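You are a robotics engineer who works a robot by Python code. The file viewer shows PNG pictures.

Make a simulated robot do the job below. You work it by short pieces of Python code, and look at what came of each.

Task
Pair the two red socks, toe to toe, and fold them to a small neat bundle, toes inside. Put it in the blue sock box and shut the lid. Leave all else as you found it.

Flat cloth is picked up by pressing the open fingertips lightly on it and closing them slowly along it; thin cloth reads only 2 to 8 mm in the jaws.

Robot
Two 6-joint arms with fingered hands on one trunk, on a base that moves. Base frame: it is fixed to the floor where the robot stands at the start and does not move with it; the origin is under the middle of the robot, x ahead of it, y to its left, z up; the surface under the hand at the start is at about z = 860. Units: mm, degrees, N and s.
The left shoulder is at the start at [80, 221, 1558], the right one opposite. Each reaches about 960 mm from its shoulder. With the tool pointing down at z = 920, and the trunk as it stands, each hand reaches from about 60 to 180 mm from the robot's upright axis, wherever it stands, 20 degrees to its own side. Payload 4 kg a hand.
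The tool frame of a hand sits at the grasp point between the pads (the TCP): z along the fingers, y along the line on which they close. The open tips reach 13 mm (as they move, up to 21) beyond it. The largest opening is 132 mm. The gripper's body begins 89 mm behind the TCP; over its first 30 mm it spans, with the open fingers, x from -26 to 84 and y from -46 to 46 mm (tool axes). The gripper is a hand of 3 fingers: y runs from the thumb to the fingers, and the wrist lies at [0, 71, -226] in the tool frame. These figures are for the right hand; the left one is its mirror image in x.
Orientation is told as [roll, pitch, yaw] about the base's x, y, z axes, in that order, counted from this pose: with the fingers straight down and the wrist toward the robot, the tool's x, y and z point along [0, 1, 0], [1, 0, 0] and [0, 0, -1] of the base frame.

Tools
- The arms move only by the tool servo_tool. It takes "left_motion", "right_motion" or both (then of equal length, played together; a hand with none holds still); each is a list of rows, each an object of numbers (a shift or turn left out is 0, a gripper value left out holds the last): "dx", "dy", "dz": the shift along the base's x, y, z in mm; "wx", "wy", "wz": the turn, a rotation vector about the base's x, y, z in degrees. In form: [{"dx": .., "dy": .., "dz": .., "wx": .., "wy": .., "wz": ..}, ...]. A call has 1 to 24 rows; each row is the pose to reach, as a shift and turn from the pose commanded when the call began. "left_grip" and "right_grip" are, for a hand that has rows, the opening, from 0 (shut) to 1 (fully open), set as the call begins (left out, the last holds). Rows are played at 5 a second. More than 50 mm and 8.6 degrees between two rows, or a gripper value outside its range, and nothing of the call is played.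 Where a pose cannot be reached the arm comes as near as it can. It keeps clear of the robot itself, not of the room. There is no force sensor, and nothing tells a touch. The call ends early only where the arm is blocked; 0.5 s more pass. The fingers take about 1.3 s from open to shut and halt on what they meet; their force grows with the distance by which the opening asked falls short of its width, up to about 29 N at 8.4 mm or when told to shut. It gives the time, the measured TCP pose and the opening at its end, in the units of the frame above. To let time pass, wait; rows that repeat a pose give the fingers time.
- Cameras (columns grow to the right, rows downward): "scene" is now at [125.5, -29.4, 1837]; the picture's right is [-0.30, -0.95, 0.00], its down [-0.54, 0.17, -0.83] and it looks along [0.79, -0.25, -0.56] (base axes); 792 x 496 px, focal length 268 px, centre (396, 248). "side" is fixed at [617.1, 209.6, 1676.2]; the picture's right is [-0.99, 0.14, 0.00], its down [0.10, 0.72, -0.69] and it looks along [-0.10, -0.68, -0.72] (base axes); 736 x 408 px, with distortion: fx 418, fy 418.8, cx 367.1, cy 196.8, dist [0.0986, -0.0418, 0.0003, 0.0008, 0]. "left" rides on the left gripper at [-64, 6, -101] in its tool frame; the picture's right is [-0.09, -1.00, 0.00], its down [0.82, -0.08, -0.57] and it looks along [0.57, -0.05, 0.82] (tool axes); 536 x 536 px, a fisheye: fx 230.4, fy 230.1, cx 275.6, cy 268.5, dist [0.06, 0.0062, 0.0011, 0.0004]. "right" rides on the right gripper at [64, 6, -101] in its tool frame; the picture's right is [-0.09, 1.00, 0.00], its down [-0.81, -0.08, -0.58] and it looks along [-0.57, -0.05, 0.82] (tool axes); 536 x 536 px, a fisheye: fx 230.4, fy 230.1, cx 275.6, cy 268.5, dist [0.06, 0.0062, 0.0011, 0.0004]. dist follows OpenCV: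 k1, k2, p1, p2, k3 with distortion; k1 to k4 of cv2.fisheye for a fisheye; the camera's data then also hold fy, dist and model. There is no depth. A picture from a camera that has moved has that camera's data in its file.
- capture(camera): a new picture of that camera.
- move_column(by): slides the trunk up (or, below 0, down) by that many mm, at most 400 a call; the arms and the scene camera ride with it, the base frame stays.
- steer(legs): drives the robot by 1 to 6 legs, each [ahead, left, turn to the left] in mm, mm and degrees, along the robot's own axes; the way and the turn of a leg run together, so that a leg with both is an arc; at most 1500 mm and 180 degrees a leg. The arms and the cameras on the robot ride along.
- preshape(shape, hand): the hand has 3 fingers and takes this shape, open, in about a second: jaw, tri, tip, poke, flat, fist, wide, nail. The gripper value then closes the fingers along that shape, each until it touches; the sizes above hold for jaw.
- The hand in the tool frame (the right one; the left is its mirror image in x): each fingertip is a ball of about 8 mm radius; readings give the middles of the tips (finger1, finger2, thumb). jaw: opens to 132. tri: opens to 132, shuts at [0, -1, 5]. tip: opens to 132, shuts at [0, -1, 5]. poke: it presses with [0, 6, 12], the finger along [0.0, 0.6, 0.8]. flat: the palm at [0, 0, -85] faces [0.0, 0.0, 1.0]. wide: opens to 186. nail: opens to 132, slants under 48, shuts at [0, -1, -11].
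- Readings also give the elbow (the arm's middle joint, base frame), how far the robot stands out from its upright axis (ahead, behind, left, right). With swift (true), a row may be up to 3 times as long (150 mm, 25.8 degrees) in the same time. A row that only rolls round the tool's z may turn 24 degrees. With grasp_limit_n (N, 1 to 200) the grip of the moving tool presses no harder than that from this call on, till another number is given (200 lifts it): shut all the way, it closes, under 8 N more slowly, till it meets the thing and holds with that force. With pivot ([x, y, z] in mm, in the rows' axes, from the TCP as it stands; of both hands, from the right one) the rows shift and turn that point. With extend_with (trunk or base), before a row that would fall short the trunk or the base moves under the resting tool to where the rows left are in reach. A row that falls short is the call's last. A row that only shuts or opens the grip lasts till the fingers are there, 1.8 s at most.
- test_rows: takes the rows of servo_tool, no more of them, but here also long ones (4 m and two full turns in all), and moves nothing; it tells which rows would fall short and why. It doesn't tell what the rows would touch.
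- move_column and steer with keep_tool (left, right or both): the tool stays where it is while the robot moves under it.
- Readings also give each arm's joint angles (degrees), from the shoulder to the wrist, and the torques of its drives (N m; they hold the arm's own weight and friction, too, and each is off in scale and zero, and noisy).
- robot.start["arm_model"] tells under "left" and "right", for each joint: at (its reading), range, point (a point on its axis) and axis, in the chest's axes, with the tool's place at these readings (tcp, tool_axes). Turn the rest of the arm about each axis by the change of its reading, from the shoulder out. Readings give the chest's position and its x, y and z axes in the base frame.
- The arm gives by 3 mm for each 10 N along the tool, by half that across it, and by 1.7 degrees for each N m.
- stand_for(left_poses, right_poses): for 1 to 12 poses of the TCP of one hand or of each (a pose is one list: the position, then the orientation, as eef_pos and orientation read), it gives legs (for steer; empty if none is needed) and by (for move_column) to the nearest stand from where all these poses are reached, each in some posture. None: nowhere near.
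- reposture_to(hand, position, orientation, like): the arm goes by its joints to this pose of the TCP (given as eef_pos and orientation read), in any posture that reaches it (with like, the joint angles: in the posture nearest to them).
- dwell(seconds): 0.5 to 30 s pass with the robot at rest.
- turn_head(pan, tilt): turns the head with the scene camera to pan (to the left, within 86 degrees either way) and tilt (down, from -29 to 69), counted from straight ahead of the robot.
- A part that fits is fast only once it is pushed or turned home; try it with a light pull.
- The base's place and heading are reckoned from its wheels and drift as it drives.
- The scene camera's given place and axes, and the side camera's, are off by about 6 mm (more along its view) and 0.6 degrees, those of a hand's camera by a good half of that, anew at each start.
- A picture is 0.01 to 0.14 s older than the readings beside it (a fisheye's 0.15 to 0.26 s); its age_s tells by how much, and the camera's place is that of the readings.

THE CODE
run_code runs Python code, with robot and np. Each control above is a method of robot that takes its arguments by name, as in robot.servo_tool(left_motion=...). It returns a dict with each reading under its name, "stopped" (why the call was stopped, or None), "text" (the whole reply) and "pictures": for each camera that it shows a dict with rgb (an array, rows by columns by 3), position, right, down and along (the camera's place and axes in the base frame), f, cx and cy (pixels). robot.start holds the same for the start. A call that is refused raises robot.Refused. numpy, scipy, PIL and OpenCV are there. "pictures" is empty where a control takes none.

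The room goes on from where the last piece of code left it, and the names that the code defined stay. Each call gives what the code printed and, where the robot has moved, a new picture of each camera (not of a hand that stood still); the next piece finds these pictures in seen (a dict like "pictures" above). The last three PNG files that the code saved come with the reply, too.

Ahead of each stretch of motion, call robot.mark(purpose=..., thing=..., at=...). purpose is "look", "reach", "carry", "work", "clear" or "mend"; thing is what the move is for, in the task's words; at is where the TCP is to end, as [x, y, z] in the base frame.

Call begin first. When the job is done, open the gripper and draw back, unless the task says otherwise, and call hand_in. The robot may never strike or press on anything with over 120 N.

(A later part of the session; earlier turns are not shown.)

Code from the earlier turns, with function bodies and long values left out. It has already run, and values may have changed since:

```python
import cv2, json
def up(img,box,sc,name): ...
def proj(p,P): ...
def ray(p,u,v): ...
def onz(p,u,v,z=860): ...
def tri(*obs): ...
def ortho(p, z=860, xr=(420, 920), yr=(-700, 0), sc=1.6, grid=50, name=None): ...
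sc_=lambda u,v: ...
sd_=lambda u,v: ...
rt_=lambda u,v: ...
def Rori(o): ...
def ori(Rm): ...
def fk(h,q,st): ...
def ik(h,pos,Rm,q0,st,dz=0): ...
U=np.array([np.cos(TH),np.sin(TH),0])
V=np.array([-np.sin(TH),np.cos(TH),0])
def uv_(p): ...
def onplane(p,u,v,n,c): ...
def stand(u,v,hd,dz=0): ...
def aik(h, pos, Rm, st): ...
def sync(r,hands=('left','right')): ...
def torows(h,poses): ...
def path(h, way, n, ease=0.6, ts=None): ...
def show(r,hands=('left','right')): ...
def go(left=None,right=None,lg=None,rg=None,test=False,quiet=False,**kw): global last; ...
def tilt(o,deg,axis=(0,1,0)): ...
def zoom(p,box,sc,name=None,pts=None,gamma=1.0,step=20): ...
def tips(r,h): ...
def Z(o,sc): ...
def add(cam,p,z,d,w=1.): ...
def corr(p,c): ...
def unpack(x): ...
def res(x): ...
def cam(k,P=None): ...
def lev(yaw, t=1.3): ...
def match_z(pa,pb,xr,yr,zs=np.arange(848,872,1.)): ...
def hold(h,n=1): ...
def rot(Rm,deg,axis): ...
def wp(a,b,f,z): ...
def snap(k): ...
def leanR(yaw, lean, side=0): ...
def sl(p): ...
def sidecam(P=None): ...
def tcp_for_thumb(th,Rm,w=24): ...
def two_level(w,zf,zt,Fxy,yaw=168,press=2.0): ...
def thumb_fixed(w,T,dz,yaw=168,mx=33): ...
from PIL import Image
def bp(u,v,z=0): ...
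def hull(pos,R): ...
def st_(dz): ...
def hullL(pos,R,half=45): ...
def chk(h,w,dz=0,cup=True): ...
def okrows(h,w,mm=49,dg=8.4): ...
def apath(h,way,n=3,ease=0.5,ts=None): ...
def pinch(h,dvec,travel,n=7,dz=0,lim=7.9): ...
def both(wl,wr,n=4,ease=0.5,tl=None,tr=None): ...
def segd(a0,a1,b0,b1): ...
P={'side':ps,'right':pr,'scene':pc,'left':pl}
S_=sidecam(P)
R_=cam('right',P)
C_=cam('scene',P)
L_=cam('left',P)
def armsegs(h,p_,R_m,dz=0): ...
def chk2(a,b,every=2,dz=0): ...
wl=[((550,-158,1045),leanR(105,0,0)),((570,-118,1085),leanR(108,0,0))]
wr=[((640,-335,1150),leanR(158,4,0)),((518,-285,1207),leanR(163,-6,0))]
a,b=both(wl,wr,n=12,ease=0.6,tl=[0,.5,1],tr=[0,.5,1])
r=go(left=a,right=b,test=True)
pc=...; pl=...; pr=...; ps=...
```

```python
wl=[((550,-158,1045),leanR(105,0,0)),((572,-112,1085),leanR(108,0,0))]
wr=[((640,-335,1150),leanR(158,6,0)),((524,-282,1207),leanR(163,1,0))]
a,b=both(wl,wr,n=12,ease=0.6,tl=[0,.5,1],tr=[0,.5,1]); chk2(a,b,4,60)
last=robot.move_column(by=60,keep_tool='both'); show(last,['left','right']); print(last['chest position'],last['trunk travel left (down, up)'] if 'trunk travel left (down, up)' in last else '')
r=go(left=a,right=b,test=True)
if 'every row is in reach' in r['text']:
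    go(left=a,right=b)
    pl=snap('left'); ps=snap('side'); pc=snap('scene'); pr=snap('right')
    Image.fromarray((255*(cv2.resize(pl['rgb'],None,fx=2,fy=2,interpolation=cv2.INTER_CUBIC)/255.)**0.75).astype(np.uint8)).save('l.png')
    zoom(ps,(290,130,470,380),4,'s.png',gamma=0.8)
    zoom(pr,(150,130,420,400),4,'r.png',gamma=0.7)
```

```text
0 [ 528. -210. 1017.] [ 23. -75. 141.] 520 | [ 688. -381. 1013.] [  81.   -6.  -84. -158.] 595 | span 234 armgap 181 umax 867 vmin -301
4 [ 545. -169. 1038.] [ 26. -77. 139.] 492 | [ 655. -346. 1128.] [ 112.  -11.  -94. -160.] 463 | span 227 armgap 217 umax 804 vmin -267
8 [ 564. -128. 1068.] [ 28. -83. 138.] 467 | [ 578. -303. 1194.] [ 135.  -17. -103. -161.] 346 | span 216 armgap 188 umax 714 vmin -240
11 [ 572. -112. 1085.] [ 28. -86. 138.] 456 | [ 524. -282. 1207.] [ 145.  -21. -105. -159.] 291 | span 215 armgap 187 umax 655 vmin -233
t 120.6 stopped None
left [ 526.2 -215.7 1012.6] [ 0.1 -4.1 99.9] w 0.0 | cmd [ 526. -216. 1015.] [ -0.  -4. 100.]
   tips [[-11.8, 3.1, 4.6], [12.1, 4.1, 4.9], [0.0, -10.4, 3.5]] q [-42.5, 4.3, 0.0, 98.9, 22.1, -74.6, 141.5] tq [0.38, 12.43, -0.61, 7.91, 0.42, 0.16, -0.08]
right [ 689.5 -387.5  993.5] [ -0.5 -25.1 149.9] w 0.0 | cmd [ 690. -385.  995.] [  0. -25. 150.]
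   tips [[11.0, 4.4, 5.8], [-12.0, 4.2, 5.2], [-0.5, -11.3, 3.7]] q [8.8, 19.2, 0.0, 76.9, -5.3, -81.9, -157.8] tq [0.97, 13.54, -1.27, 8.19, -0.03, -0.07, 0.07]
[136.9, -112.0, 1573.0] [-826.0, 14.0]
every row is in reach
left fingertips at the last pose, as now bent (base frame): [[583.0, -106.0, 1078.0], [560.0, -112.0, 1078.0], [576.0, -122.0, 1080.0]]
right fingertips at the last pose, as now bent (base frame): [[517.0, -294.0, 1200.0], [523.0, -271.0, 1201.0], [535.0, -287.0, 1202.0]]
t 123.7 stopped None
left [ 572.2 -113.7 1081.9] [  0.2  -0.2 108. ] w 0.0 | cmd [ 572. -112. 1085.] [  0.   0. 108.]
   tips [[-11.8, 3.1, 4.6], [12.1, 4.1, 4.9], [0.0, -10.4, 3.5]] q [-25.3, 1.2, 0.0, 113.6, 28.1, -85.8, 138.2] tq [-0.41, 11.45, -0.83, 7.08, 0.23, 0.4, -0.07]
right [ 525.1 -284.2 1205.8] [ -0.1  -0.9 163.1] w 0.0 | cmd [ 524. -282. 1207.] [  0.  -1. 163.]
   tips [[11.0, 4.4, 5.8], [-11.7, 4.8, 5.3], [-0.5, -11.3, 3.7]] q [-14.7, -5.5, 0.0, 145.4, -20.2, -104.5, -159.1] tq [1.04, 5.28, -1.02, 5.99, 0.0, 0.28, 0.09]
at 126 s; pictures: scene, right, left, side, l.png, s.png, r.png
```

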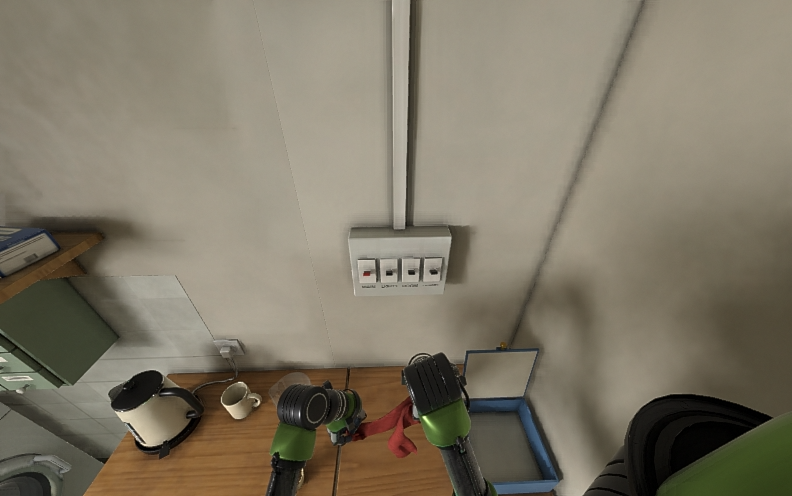

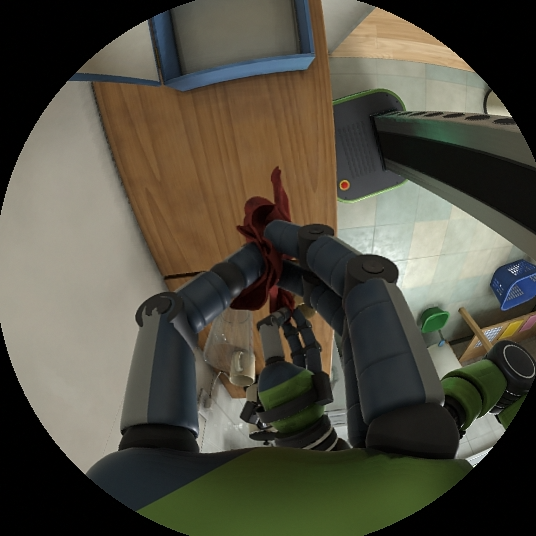

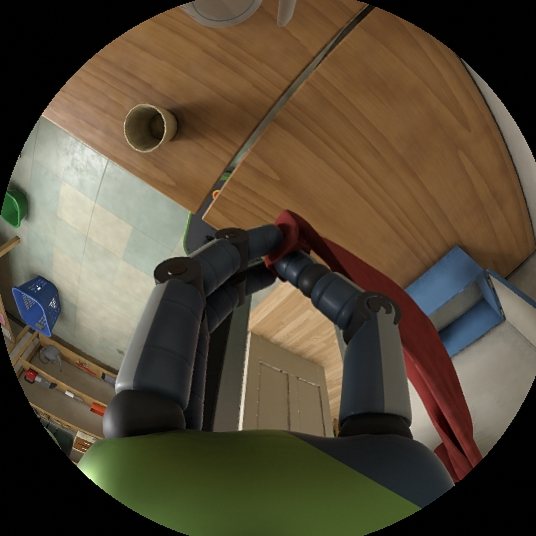

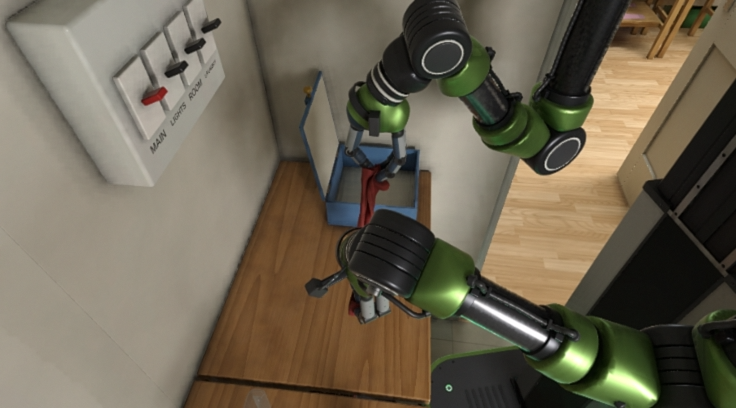

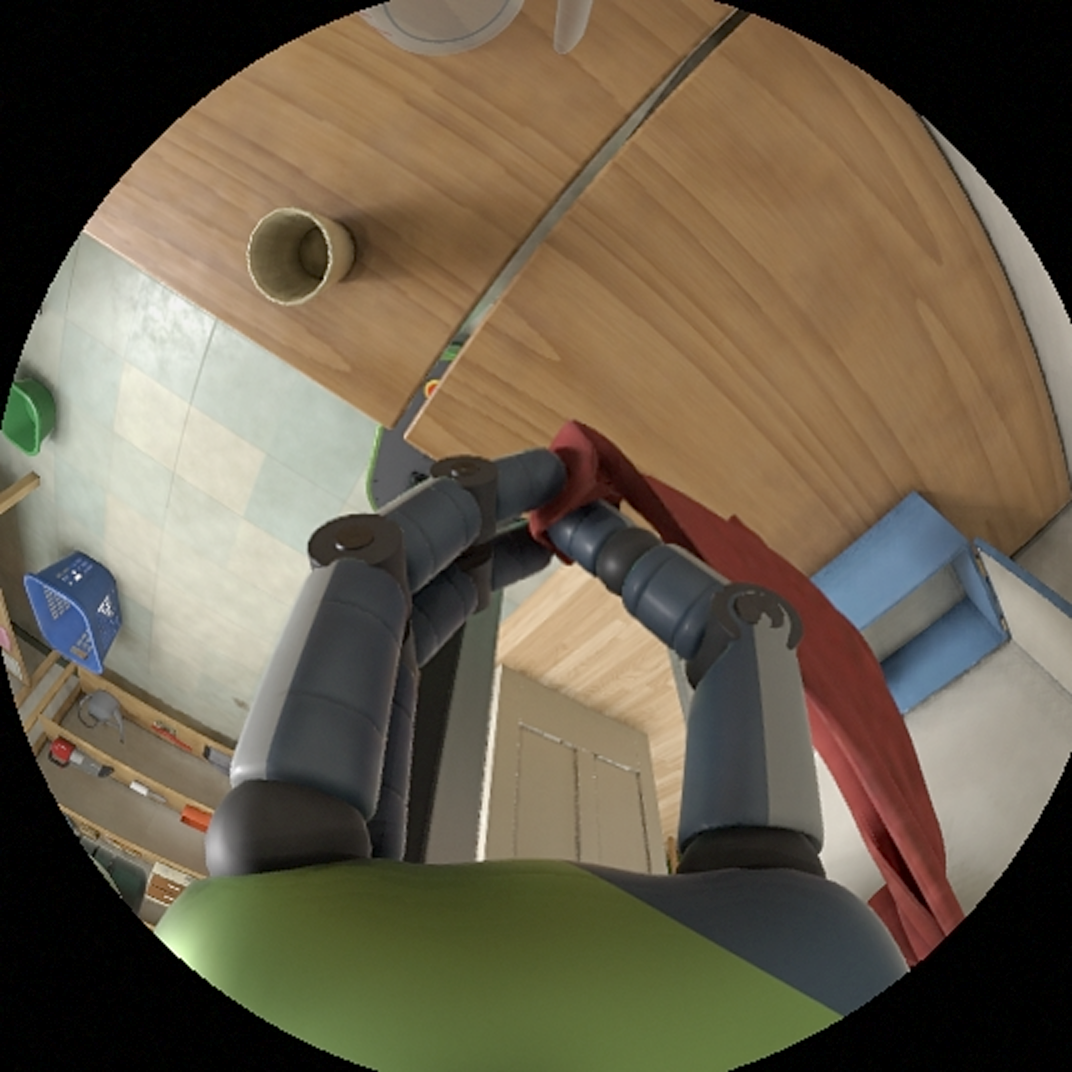

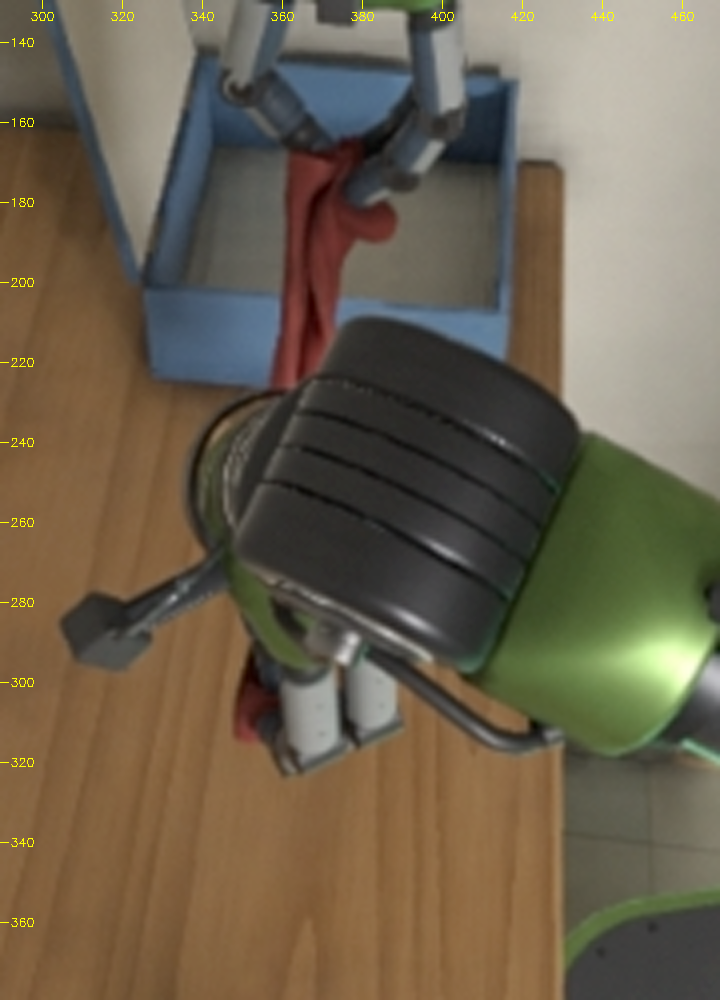

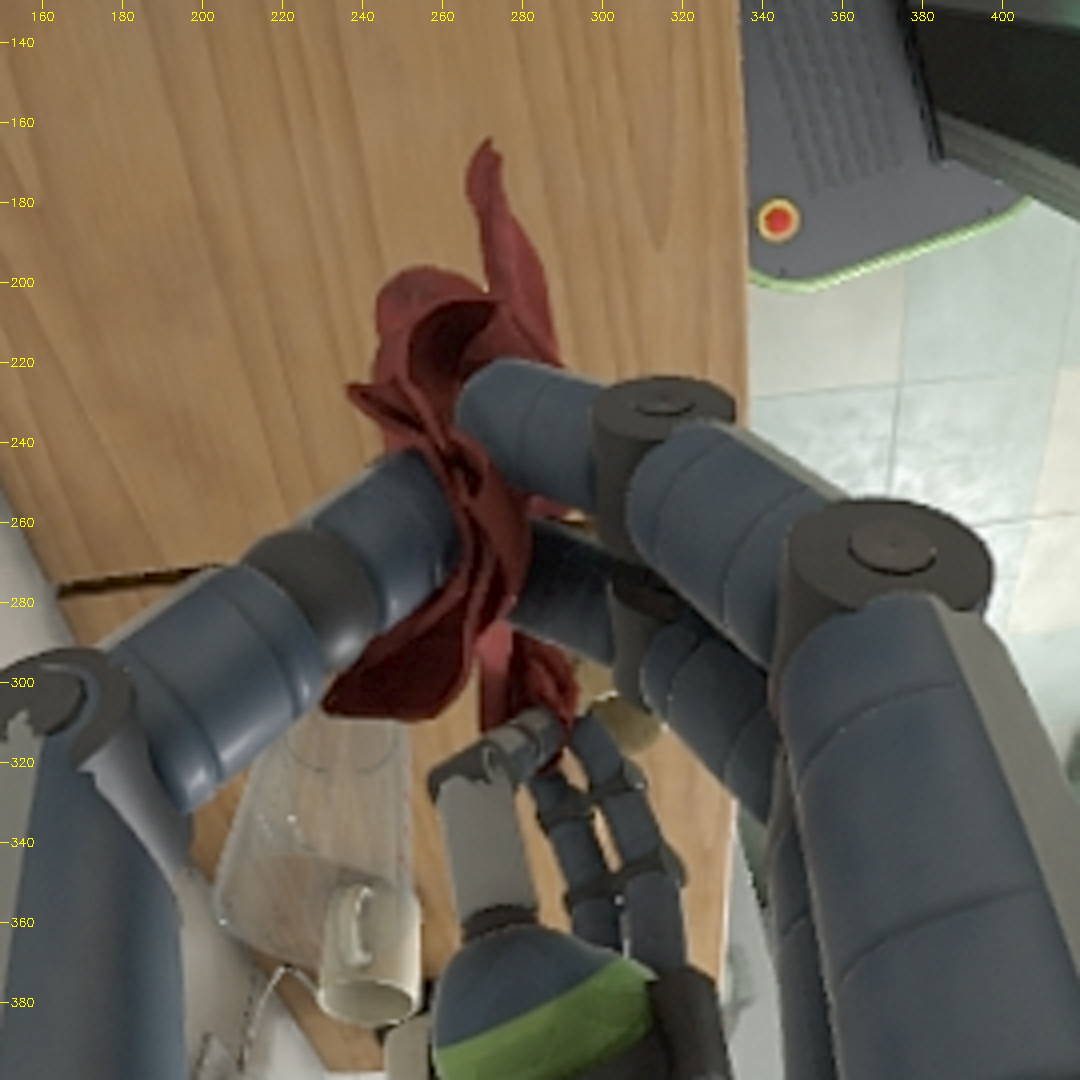

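```python
pl=snap('left'); ps=snap('side'); pc=snap('scene'); pr=snap('right')
P={'side':ps,'right':pr,'scene':pc,'left':pl}
S_=sidecam(P); R_=cam('right',P); C_=cam('scene',P); L_=cam('left',P)
zoom(pc,(340,380,450,480),10,'c.png',gamma=0.7,step=10,pts=[onz(R_,271.5,164,z) for z in range(860,1060,20)])
zoom(pr,(220,140,330,260),8,'r.png',gamma=0.6,step=10)
print(np.round([onz(R_,271.5,164,z) for z in range(860,1060,20)]))
```

```text
[[ 526. -280.  860.]
 [ 525. -283.  880.]
 [ 524. -286.  900.]
 [ 523. -289.  920.]
 [ 522. -292.  940.]
 [ 521. -295.  960.]
 [ 519. -298.  980.]
 [ 518. -301. 1000.]
 [ 517. -304. 1020.]
 [ 516. -307. 1040.]]
at 126 s; pictures: c.png, r.png
```

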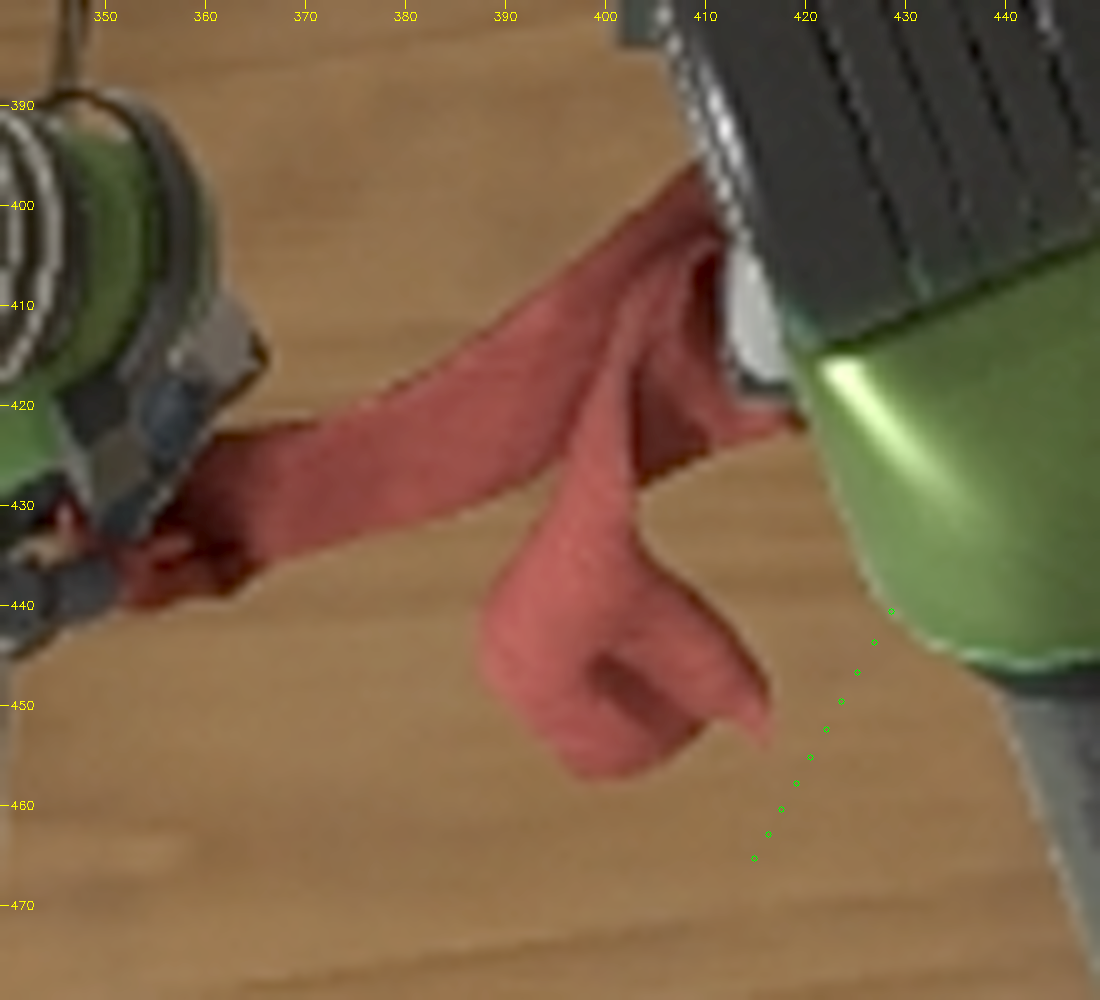

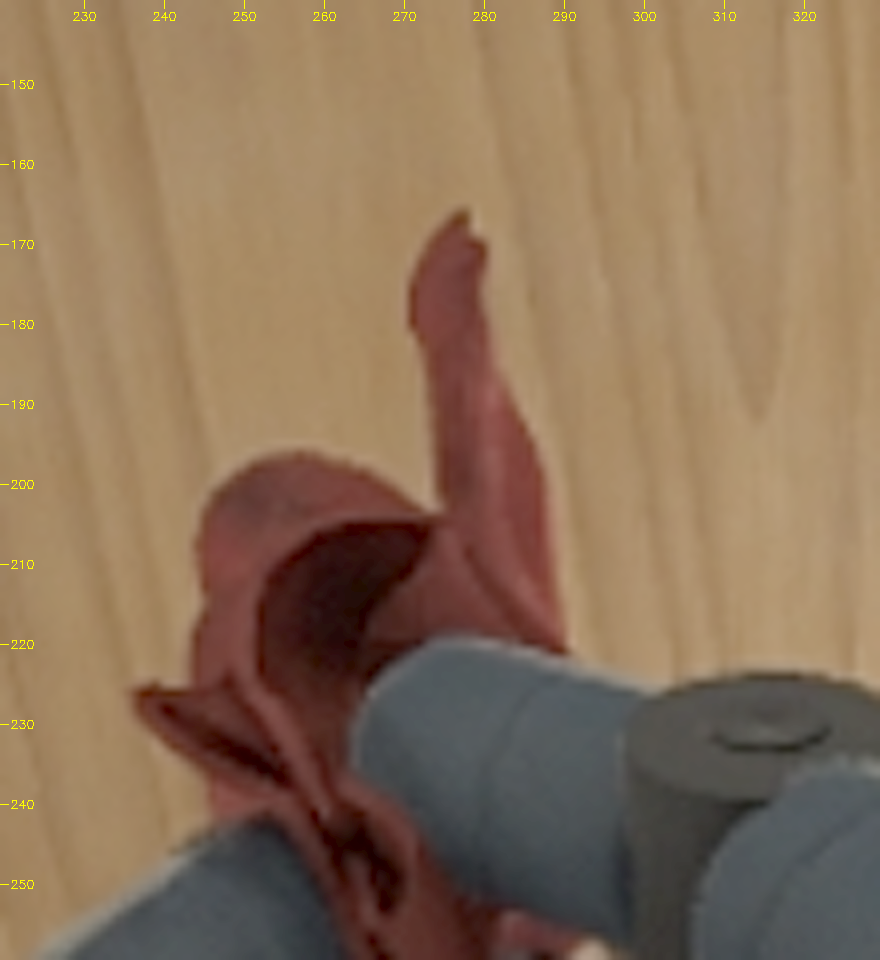

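```python
pc=snap('scene'); pr=snap('right')
P={'right':pr,'scene':pc}
R_=cam('right',P); C_=cam('scene',P)
zoom(pc,(340,380,450,480),10,'c.png',gamma=0.7,step=10)
zoom(pr,(220,140,330,260),8,'r.png',gamma=0.6,step=10)
print(tri((R_,278,166),(C_,416,454)))
print(np.round([onz(C_,387.5,444,z) for z in range(940,1080,20)]))
print(np.round([onz(C_,400,457.5,z) for z in range(880,1000,20)]))
```

```text
(array([ 514.7, -285.2,  944.8]), [1.5, 1.5])
[[ 564. -214.  940.]
 [ 558. -212.  960.]
 [ 551. -211.  980.]
 [ 544. -209. 1000.]
 [ 537. -207. 1020.]
 [ 530. -206. 1040.]
 [ 523. -204. 1060.]]
[[ 541. -246.  880.]
 [ 535. -243.  900.]
 [ 529. -241.  920.]
 [ 523. -239.  940.]
 [ 517. -237.  960.]
 [ 511. -235.  980.]]
at 126 s; pictures: c.png, r.png
```

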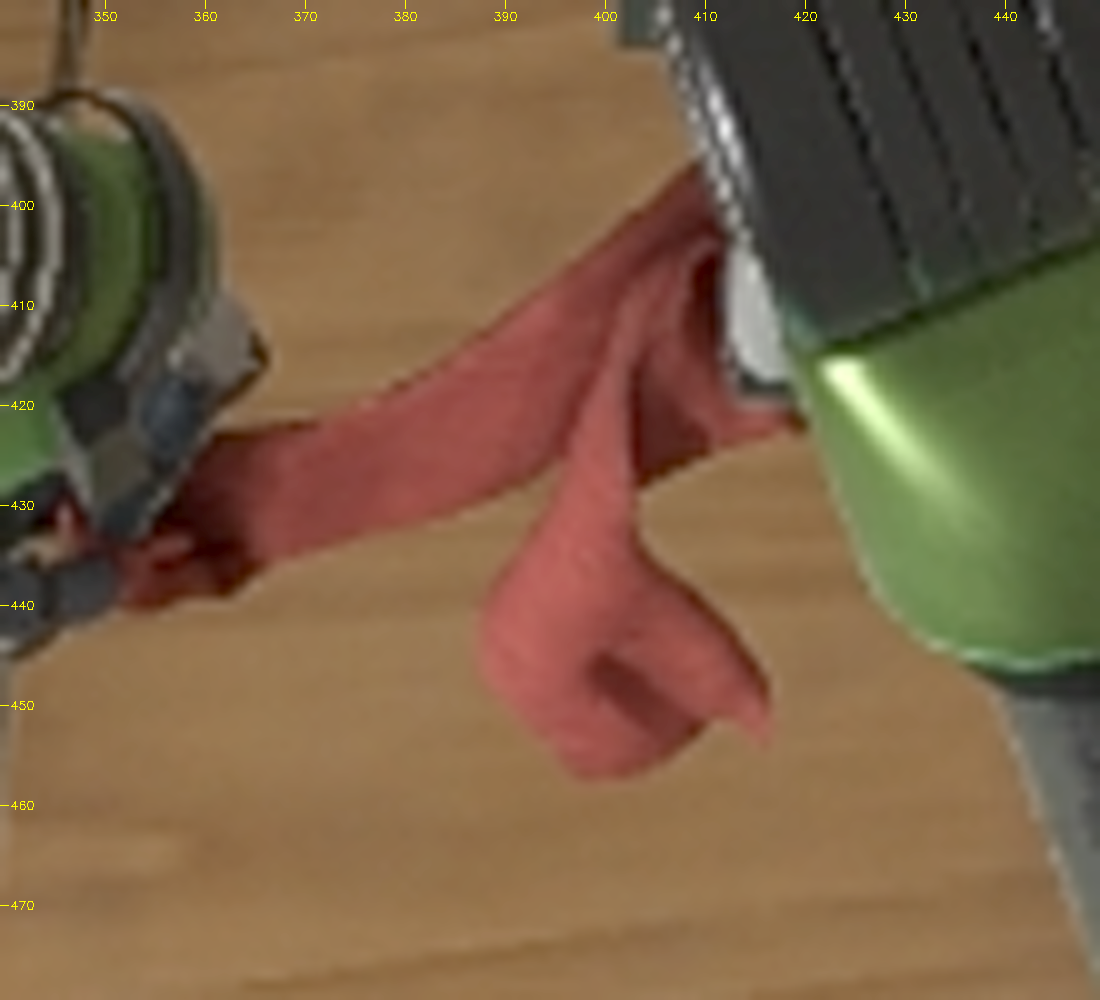

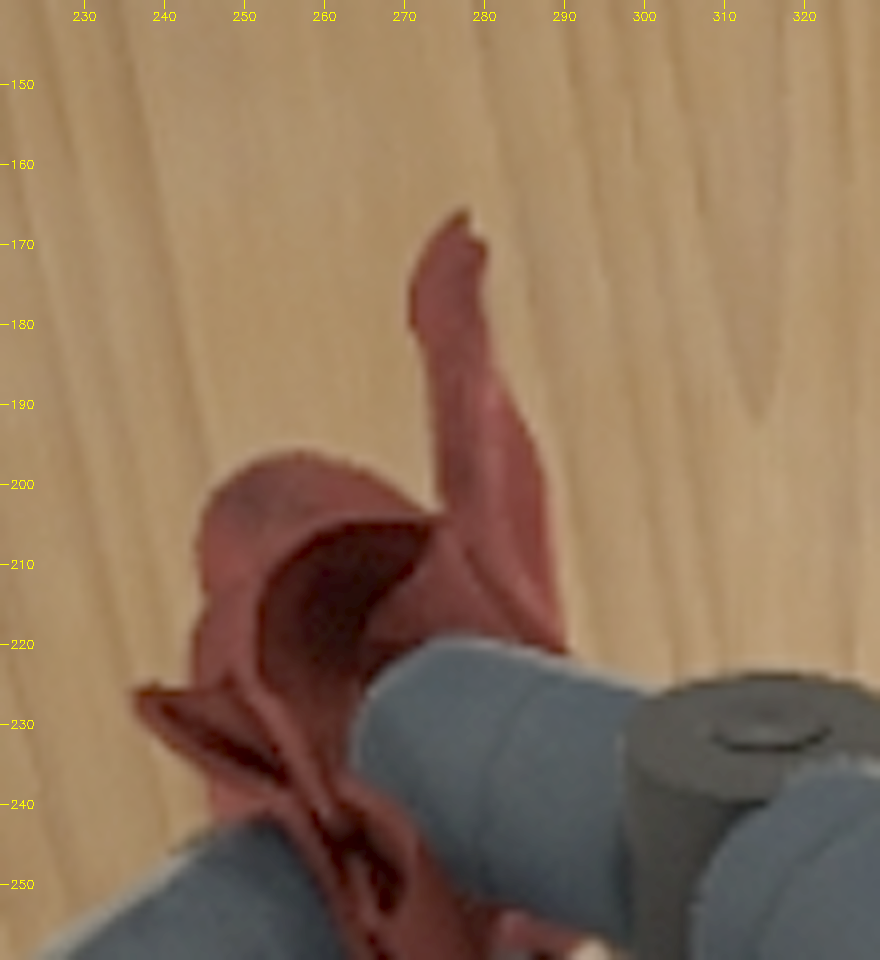

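```python
wl=[((672,-160,1095),leanR(98,0,0))]
wr=[((500,-268,1190),leanR(163,5,-8))]
a,b=both(wl,wr,n=7,ease=0.8); chk2(a,b,3)
r=go(left=a,right=b,test=True)
if 'every row is in reach' in r['text']:
    go(left=a,right=b)
```

```text
0 [ 579. -115. 1086.] [ 29. -86. 137.] 464 | [ 522. -281. 1206.] [ 145.  -21. -105. -159.] 293 | span 212 armgap 184 umax 653 vmin -231
3 [ 632. -141. 1091.] [ 31. -87. 132.] 515 | [ 510. -274. 1197.] [ 143.  -26. -108. -159.] 302 | span 209 armgap 180 umax 640 vmin -218
6 [ 672. -160. 1095.] [ 33. -88. 128.] 556 | [ 500. -268. 1190.] [ 141.  -29. -110. -159.] 311 | span 224 armgap 196 umax 630 vmin -208
every row is in reach
left fingertips at the last pose, as now bent (base frame): [[684.0, -156.0, 1088.0], [660.0, -158.0, 1088.0], [674.0, -170.0, 1090.0]]
right fingertips at the last pose, as now bent (base frame): [[492.0, -281.0, 1185.0], [499.0, -258.0, 1183.0], [510.0, -274.0, 1184.0]]
t 127.4 stopped None
left [ 671.8 -159.5 1091.9] [-0.1 -0.2 98.1] w 0.0 | cmd [ 672. -160. 1095.] [ 0.  0. 98.]
   tips [[-11.8, 3.1, 4.6], [12.1, 4.1, 4.9], [0.0, -10.4, 3.5]] q [-24.7, 18.8, 0.0, 92.6, 32.6, -87.6, 127.9] tq [0.39, 18.46, -0.79, 7.11, 0.52, 0.5, -0.14]
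right [ 499.4 -270.7 1190. ] [  7.8  -5.  162.5] w 0.0 | cmd [ 500. -268. 1190.] [  8.   -5.  162.3]
   tips [[11.0, 4.4, 5.8], [-11.7, 4.8, 5.3], [-0.5, -11.3, 3.7]] q [-23.3, -5.5, 0.0, 142.3, -29.2, -110.0, -158.5] tq [0.31, 4.69, -1.24, 6.0, -0.29, 0.14, 0.09]
at 128 s; pictures: scene, right, left, side
```

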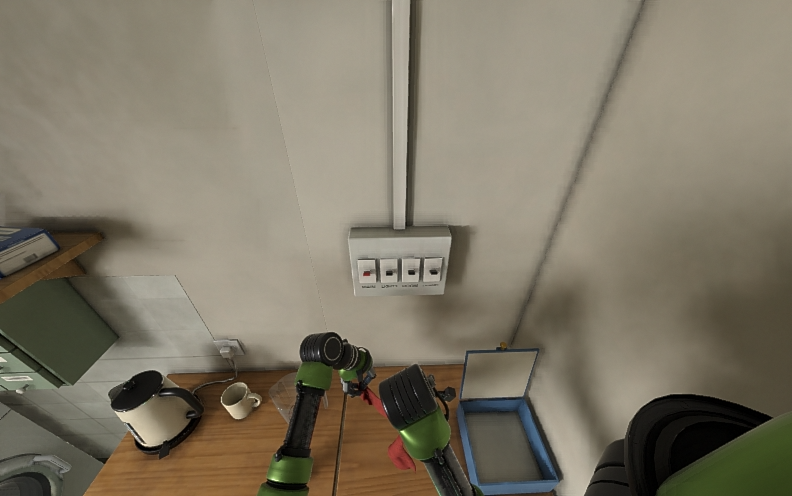

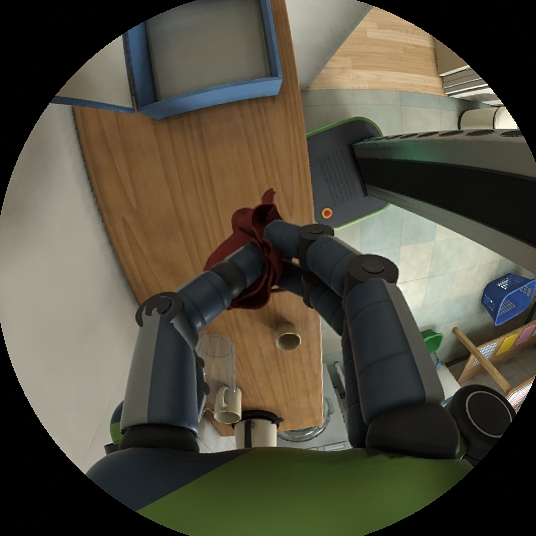

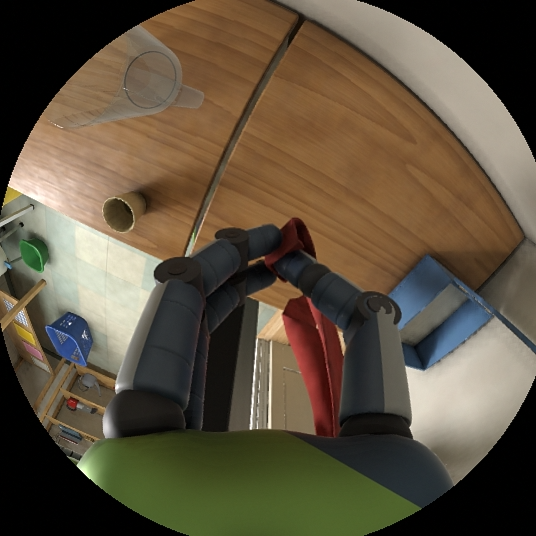

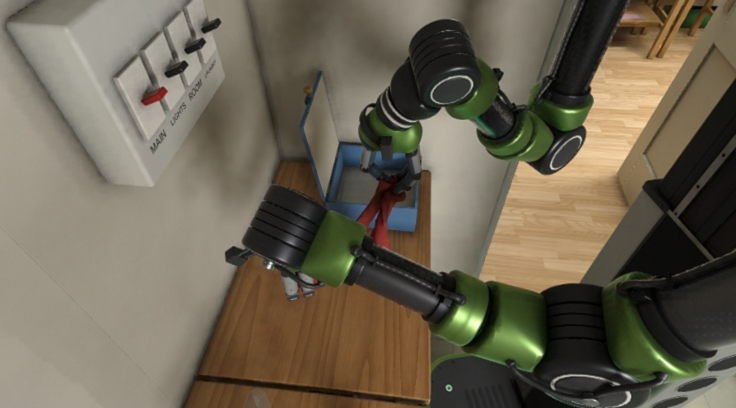

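```python
pl=snap('left'); ps=snap('side'); pc=snap('scene'); pr=snap('right')
P={'side':ps,'right':pr,'scene':pc,'left':pl}
S_=sidecam(P); R_=cam('right',P); C_=cam('scene',P); L_=cam('left',P)
zoom(pl,(230,180,500,480),4,'l.png',gamma=0.7)
zoom(ps,(290,150,450,340),6,'s.png',gamma=0.8)
zoom(pc,(340,360,450,490),8,'c.png',gamma=0.7,step=10);
```

```text
at 129 s; pictures: l.png, s.png, c.png
```

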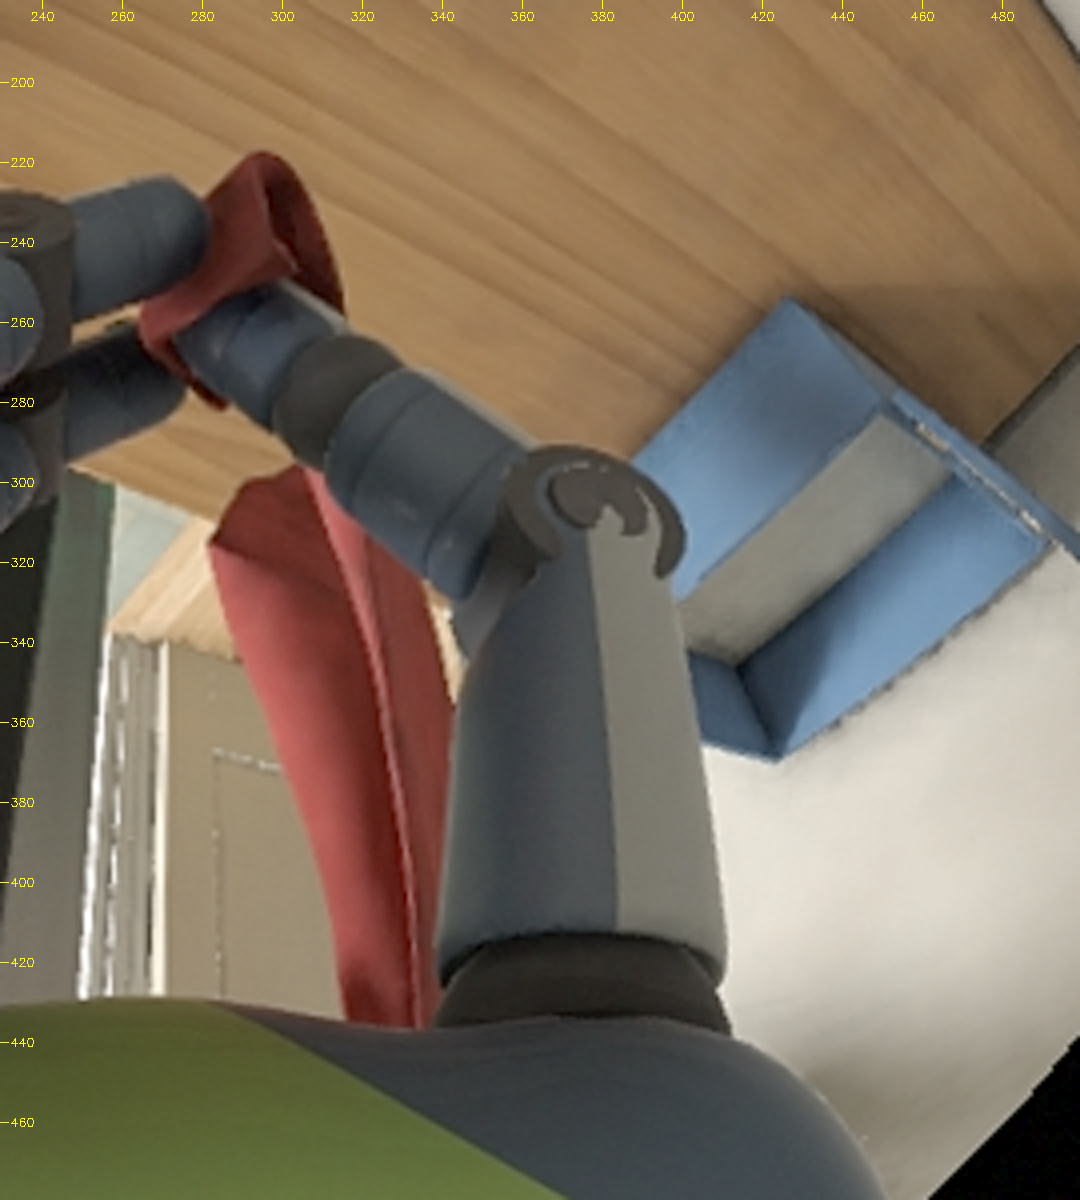

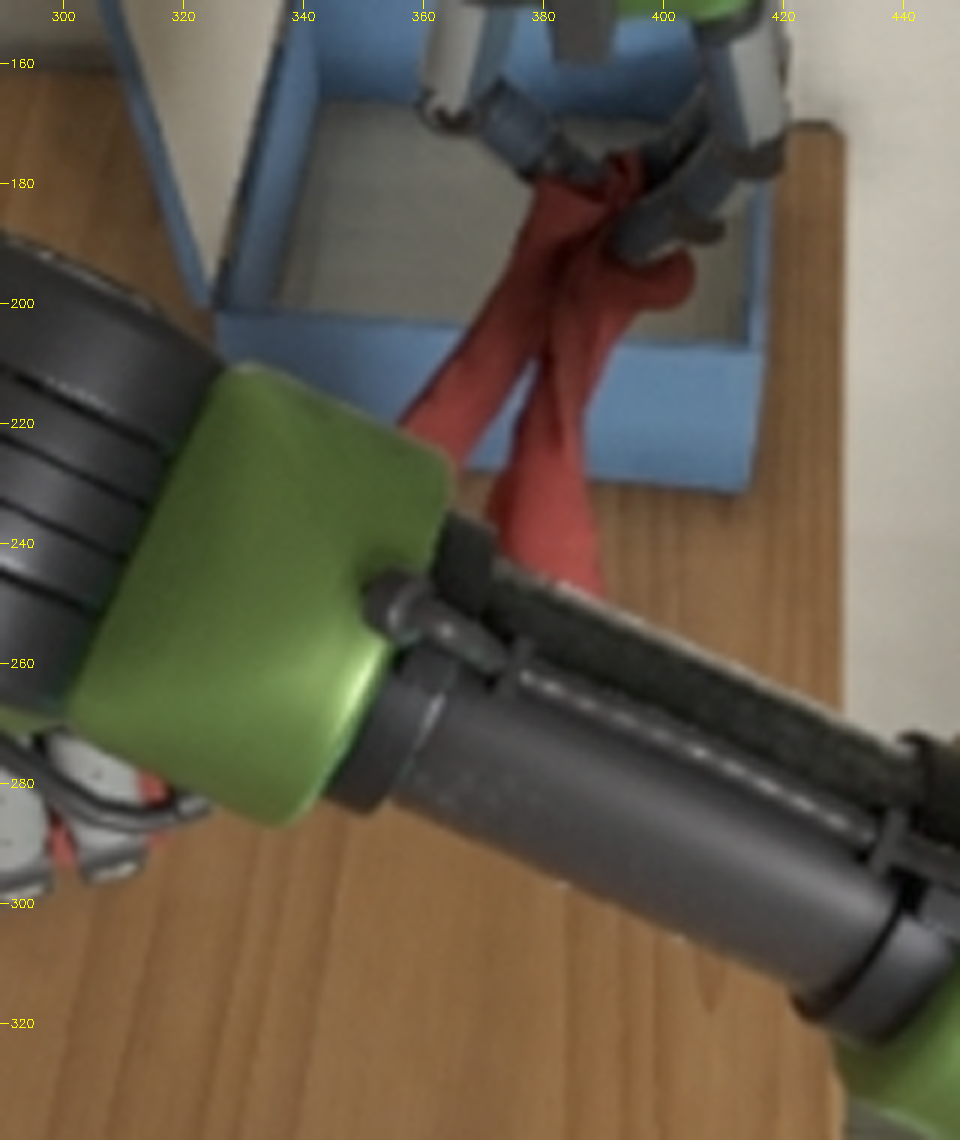

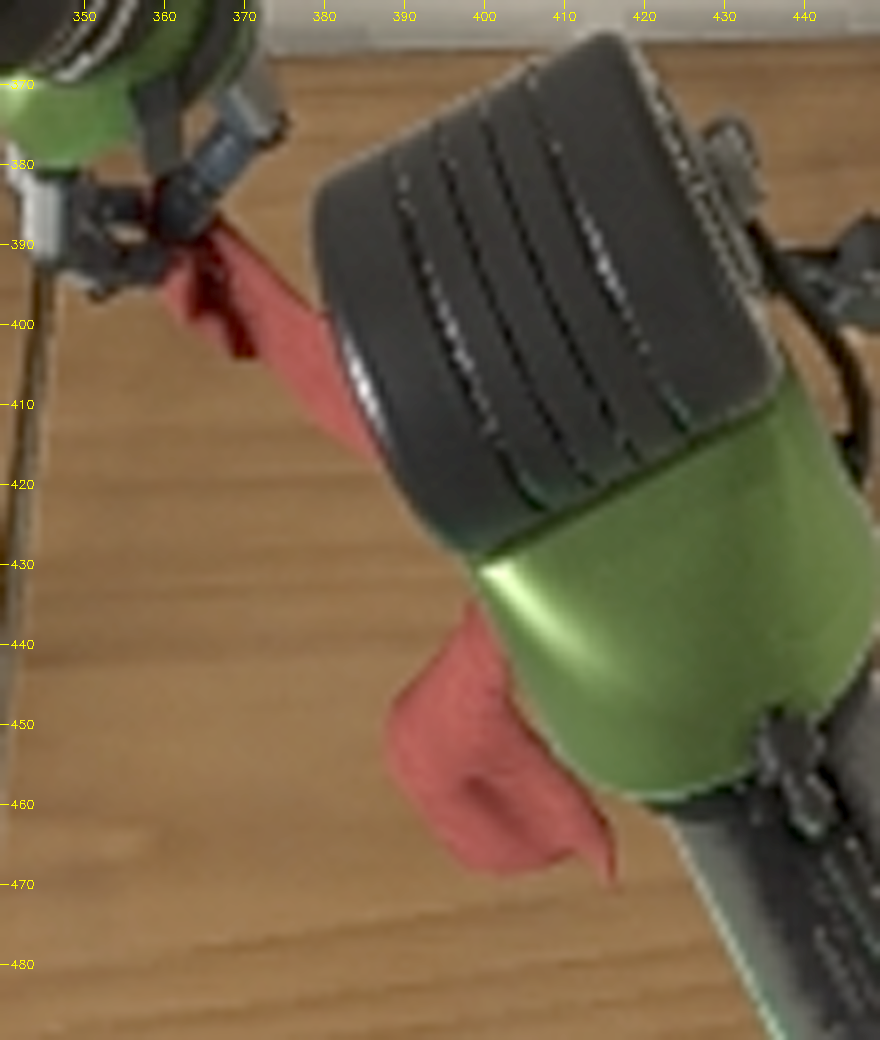

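```python
print('corner',tri((L_,282,315.5),(C_,387.5,452)),tri((L_,282,315.5),(C_,396,467)))
print('low',tri((L_,290,300),(C_,397,468)),tri((L_,290,300),(C_,388,455)))
zoom(pr,(200,160,330,300),8,'r.png',gamma=0.6,step=10)
ims=[snap('left')['rgb'].astype(float) for i in range(5)]
pa=dict(pl); pa['rgb']=np.mean(ims,0).astype(np.uint8)
zoom(pa,(260,270,370,440),7,'l.png',gamma=0.8,step=10,pts=[onz(C_,387.5,452,z) for z in range(900,1100,20)])
for px in [(282,315.5),(290,300),(300,375),(316,433),(337,433)]:
    D=ray(L_,*px); t=(512-L_['position'][0])/D[0]; print(px,(L_['position']+t*D).round())
```

```text
corner (array([ 529.2, -204.5,  991.6]), [0.3, 0.3]) (array([ 499. , -216.3,  961.8]), [3.6, 3.6])
low (array([ 505.1, -224.5,  931.7]), [0.1, 0.1]) (array([ 532.3, -210.7,  963.2]), [4.3, 4.3])
(282, 315.5) [ 512. -209.  975.]
(290, 300) [ 512. -222.  940.]
(300, 375) [ 512. -228. 1064.]
(316, 433) [ 512. -241. 1130.]
(337, 433) [ 512. -263. 1131.]
at 129 s; pictures: r.png, l.png
```

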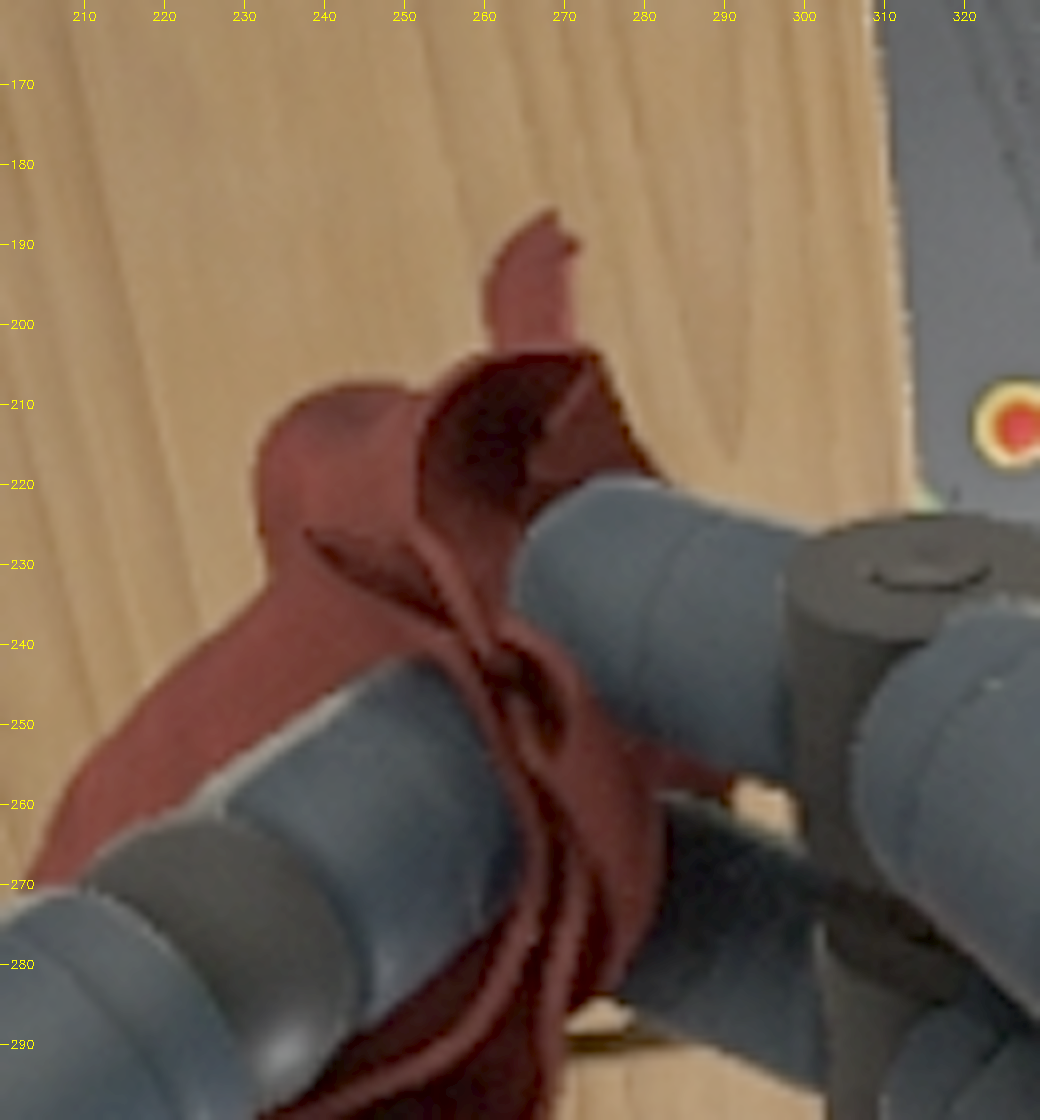

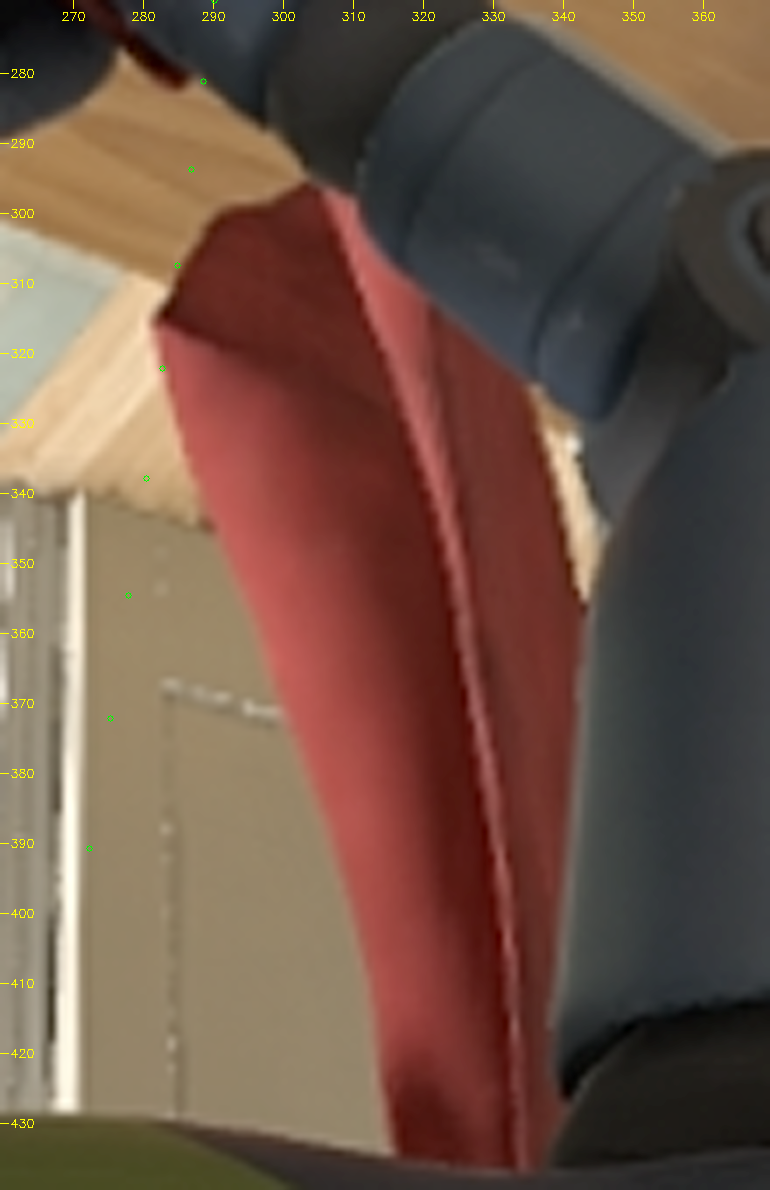

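```python
print('jug handle',tri((L_,203,103),(C_,326,404)), onz(L_,150,80,862), onz(L_,203,100,900),onz(L_,203,100,950))
Rr=leanR(132,27,0); Cp=np.array([716,-372,905.])
qr,Dr,sr=armsegs('right',Cp,Rr); print(qr.round(),Dr,sr[1]); H=hull(Cp,Rr); print((H@U).max(),(H@V).min())
for pos,yaw in [((480,-335,876),-165),((480,-335,876),150),((480,-320,876),-140),((490,-300,900),-165),((520,-230,1000),-130),((560,-210,1050),-110),((694,-140,890),-110),((694,-140,890),80),((620,-270,895),-70),((620,-270,895),120)]:
    ql,Dl,sl=armsegs('left',np.array(pos,float),lev(yaw)); print(pos,yaw,ql.round(),round(Dl),'gap',round(min(segd(*x,*y) for x in sl for y in sr)))
wr=[((486,-330,1152),leanR(163,8,-5)),((585,-348,1045),leanR(155,12,0)),((668,-364,960),leanR(145,20,0))]
wl=[((640,-190,1080),leanR(100,0,0)),((600,-130,1060),leanR(105,0,0)),((555,-205,1060),leanR(115,0,0))]
a,b=both(wl,wr,n=14,ease=0.4,tl=[0,.25,.62,1],tr=[0,.25,.62,1]); chk2(a,b,2)
```

```text
jug handle (array([748.2, -52.5, 902.8]), [4.0, 4.0]) [773.3  38.2 862. ] [750.3 -54.9 900. ] [747.9 -70.4 950. ]
[   8.   28.    0.   47.   -9.  -66. -137.] 688.4976177825638 (array([ 424.1, -358.6, 1261.7]), array([ 742.5, -401.1, 1138.2]))
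898.1455891761408 -297.08592087411915
(480, -335, 876) -165 [-66.  26.   0.  45. -41. -69. -85.] 691 gap 147
(480, -335, 876) 150 [ -63.   16.    0.   59.  -28.  -45. -133.] 661 gap 162
(480, -320, 876) -140 [-65.  30.   0.  38. -38. -82. -65.] 702 gap 137
(490, -300, 900) -165 [-64.  18.   0.  62. -39. -74. -93.] 655 gap 134
(520, -230, 1000) -130 [ -56.   14.    0.   83.  -39. -106.  -83.] 587 gap 87
(560, -210, 1050) -110 [ -50.   20.    0.   84.  -38. -119.  -75.] 584 gap 114
(694, -140, 890) -110 [-35.  43.   0.  17. -39. -75. -60.] 720 gap 196
(694, -140, 890) 80 [-21.  30.   0.  41.  41. -68.  86.] 699 gap 254
(620, -270, 895) -70 [-46.  48.   0.  12. -15. -96. -21.] 766 gap 88
(620, -270, 895) 120 [-41.  22.   0.  55.  18. -41. 151.] 672 gap 166
0 [ 665. -170. 1092.] [ 32. -86. 129.] 555 | [ 493. -284. 1185.] [ 143.  -27. -108. -160.] 303 | span 226 armgap 199 umax 628 vmin -226
2 [ 649. -187. 1084.] [ 31. -84. 132.] 552 | [ 486. -319. 1166.] [ 143.  -20. -103. -163.] 301 | span 224 armgap 201 umax 631 vmin -265
4 [ 631. -183. 1075.] [ 30. -83. 133.] 539 | [ 495. -336. 1133.] [ 138.  -15.  -97. -163.] 328 | span 213 armgap 196 umax 645 vmin -286
6 [ 613. -145. 1063.] [ 30. -83. 133.] 515 | [ 547. -343. 1080.] [ 124.  -12.  -90. -160.] 404 | span 210 armgap 208 umax 699 vmin -287
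8 [ 594. -131. 1060.] [ 29. -82. 135.] 496 | [ 597. -350. 1033.] [ 109.  -11.  -84. -157.] 477 | span 221 armgap 223 umax 751 vmin -288
10 [ 576. -152. 1060.] [ 25. -79. 142.] 488 | [ 632. -357.  996.] [  96.  -11.  -80. -153.] 537 | span 221 armgap 205 umax 793 vmin -289
12 [ 561. -188. 1060.] [ 20. -75. 151.] 492 | [ 658. -362.  970.] [  85.  -10.  -77. -150.] 582 | span 219 armgap 172 umax 827 vmin -290
13 [ 555. -205. 1060.] [ 17. -74. 154.] 496 | [ 668. -364.  960.] [  80.  -10.  -76. -149.] 599 | span 219 armgap 156 umax 839 vmin -291
at 129 s; pictures: none, as the robot has not moved
```

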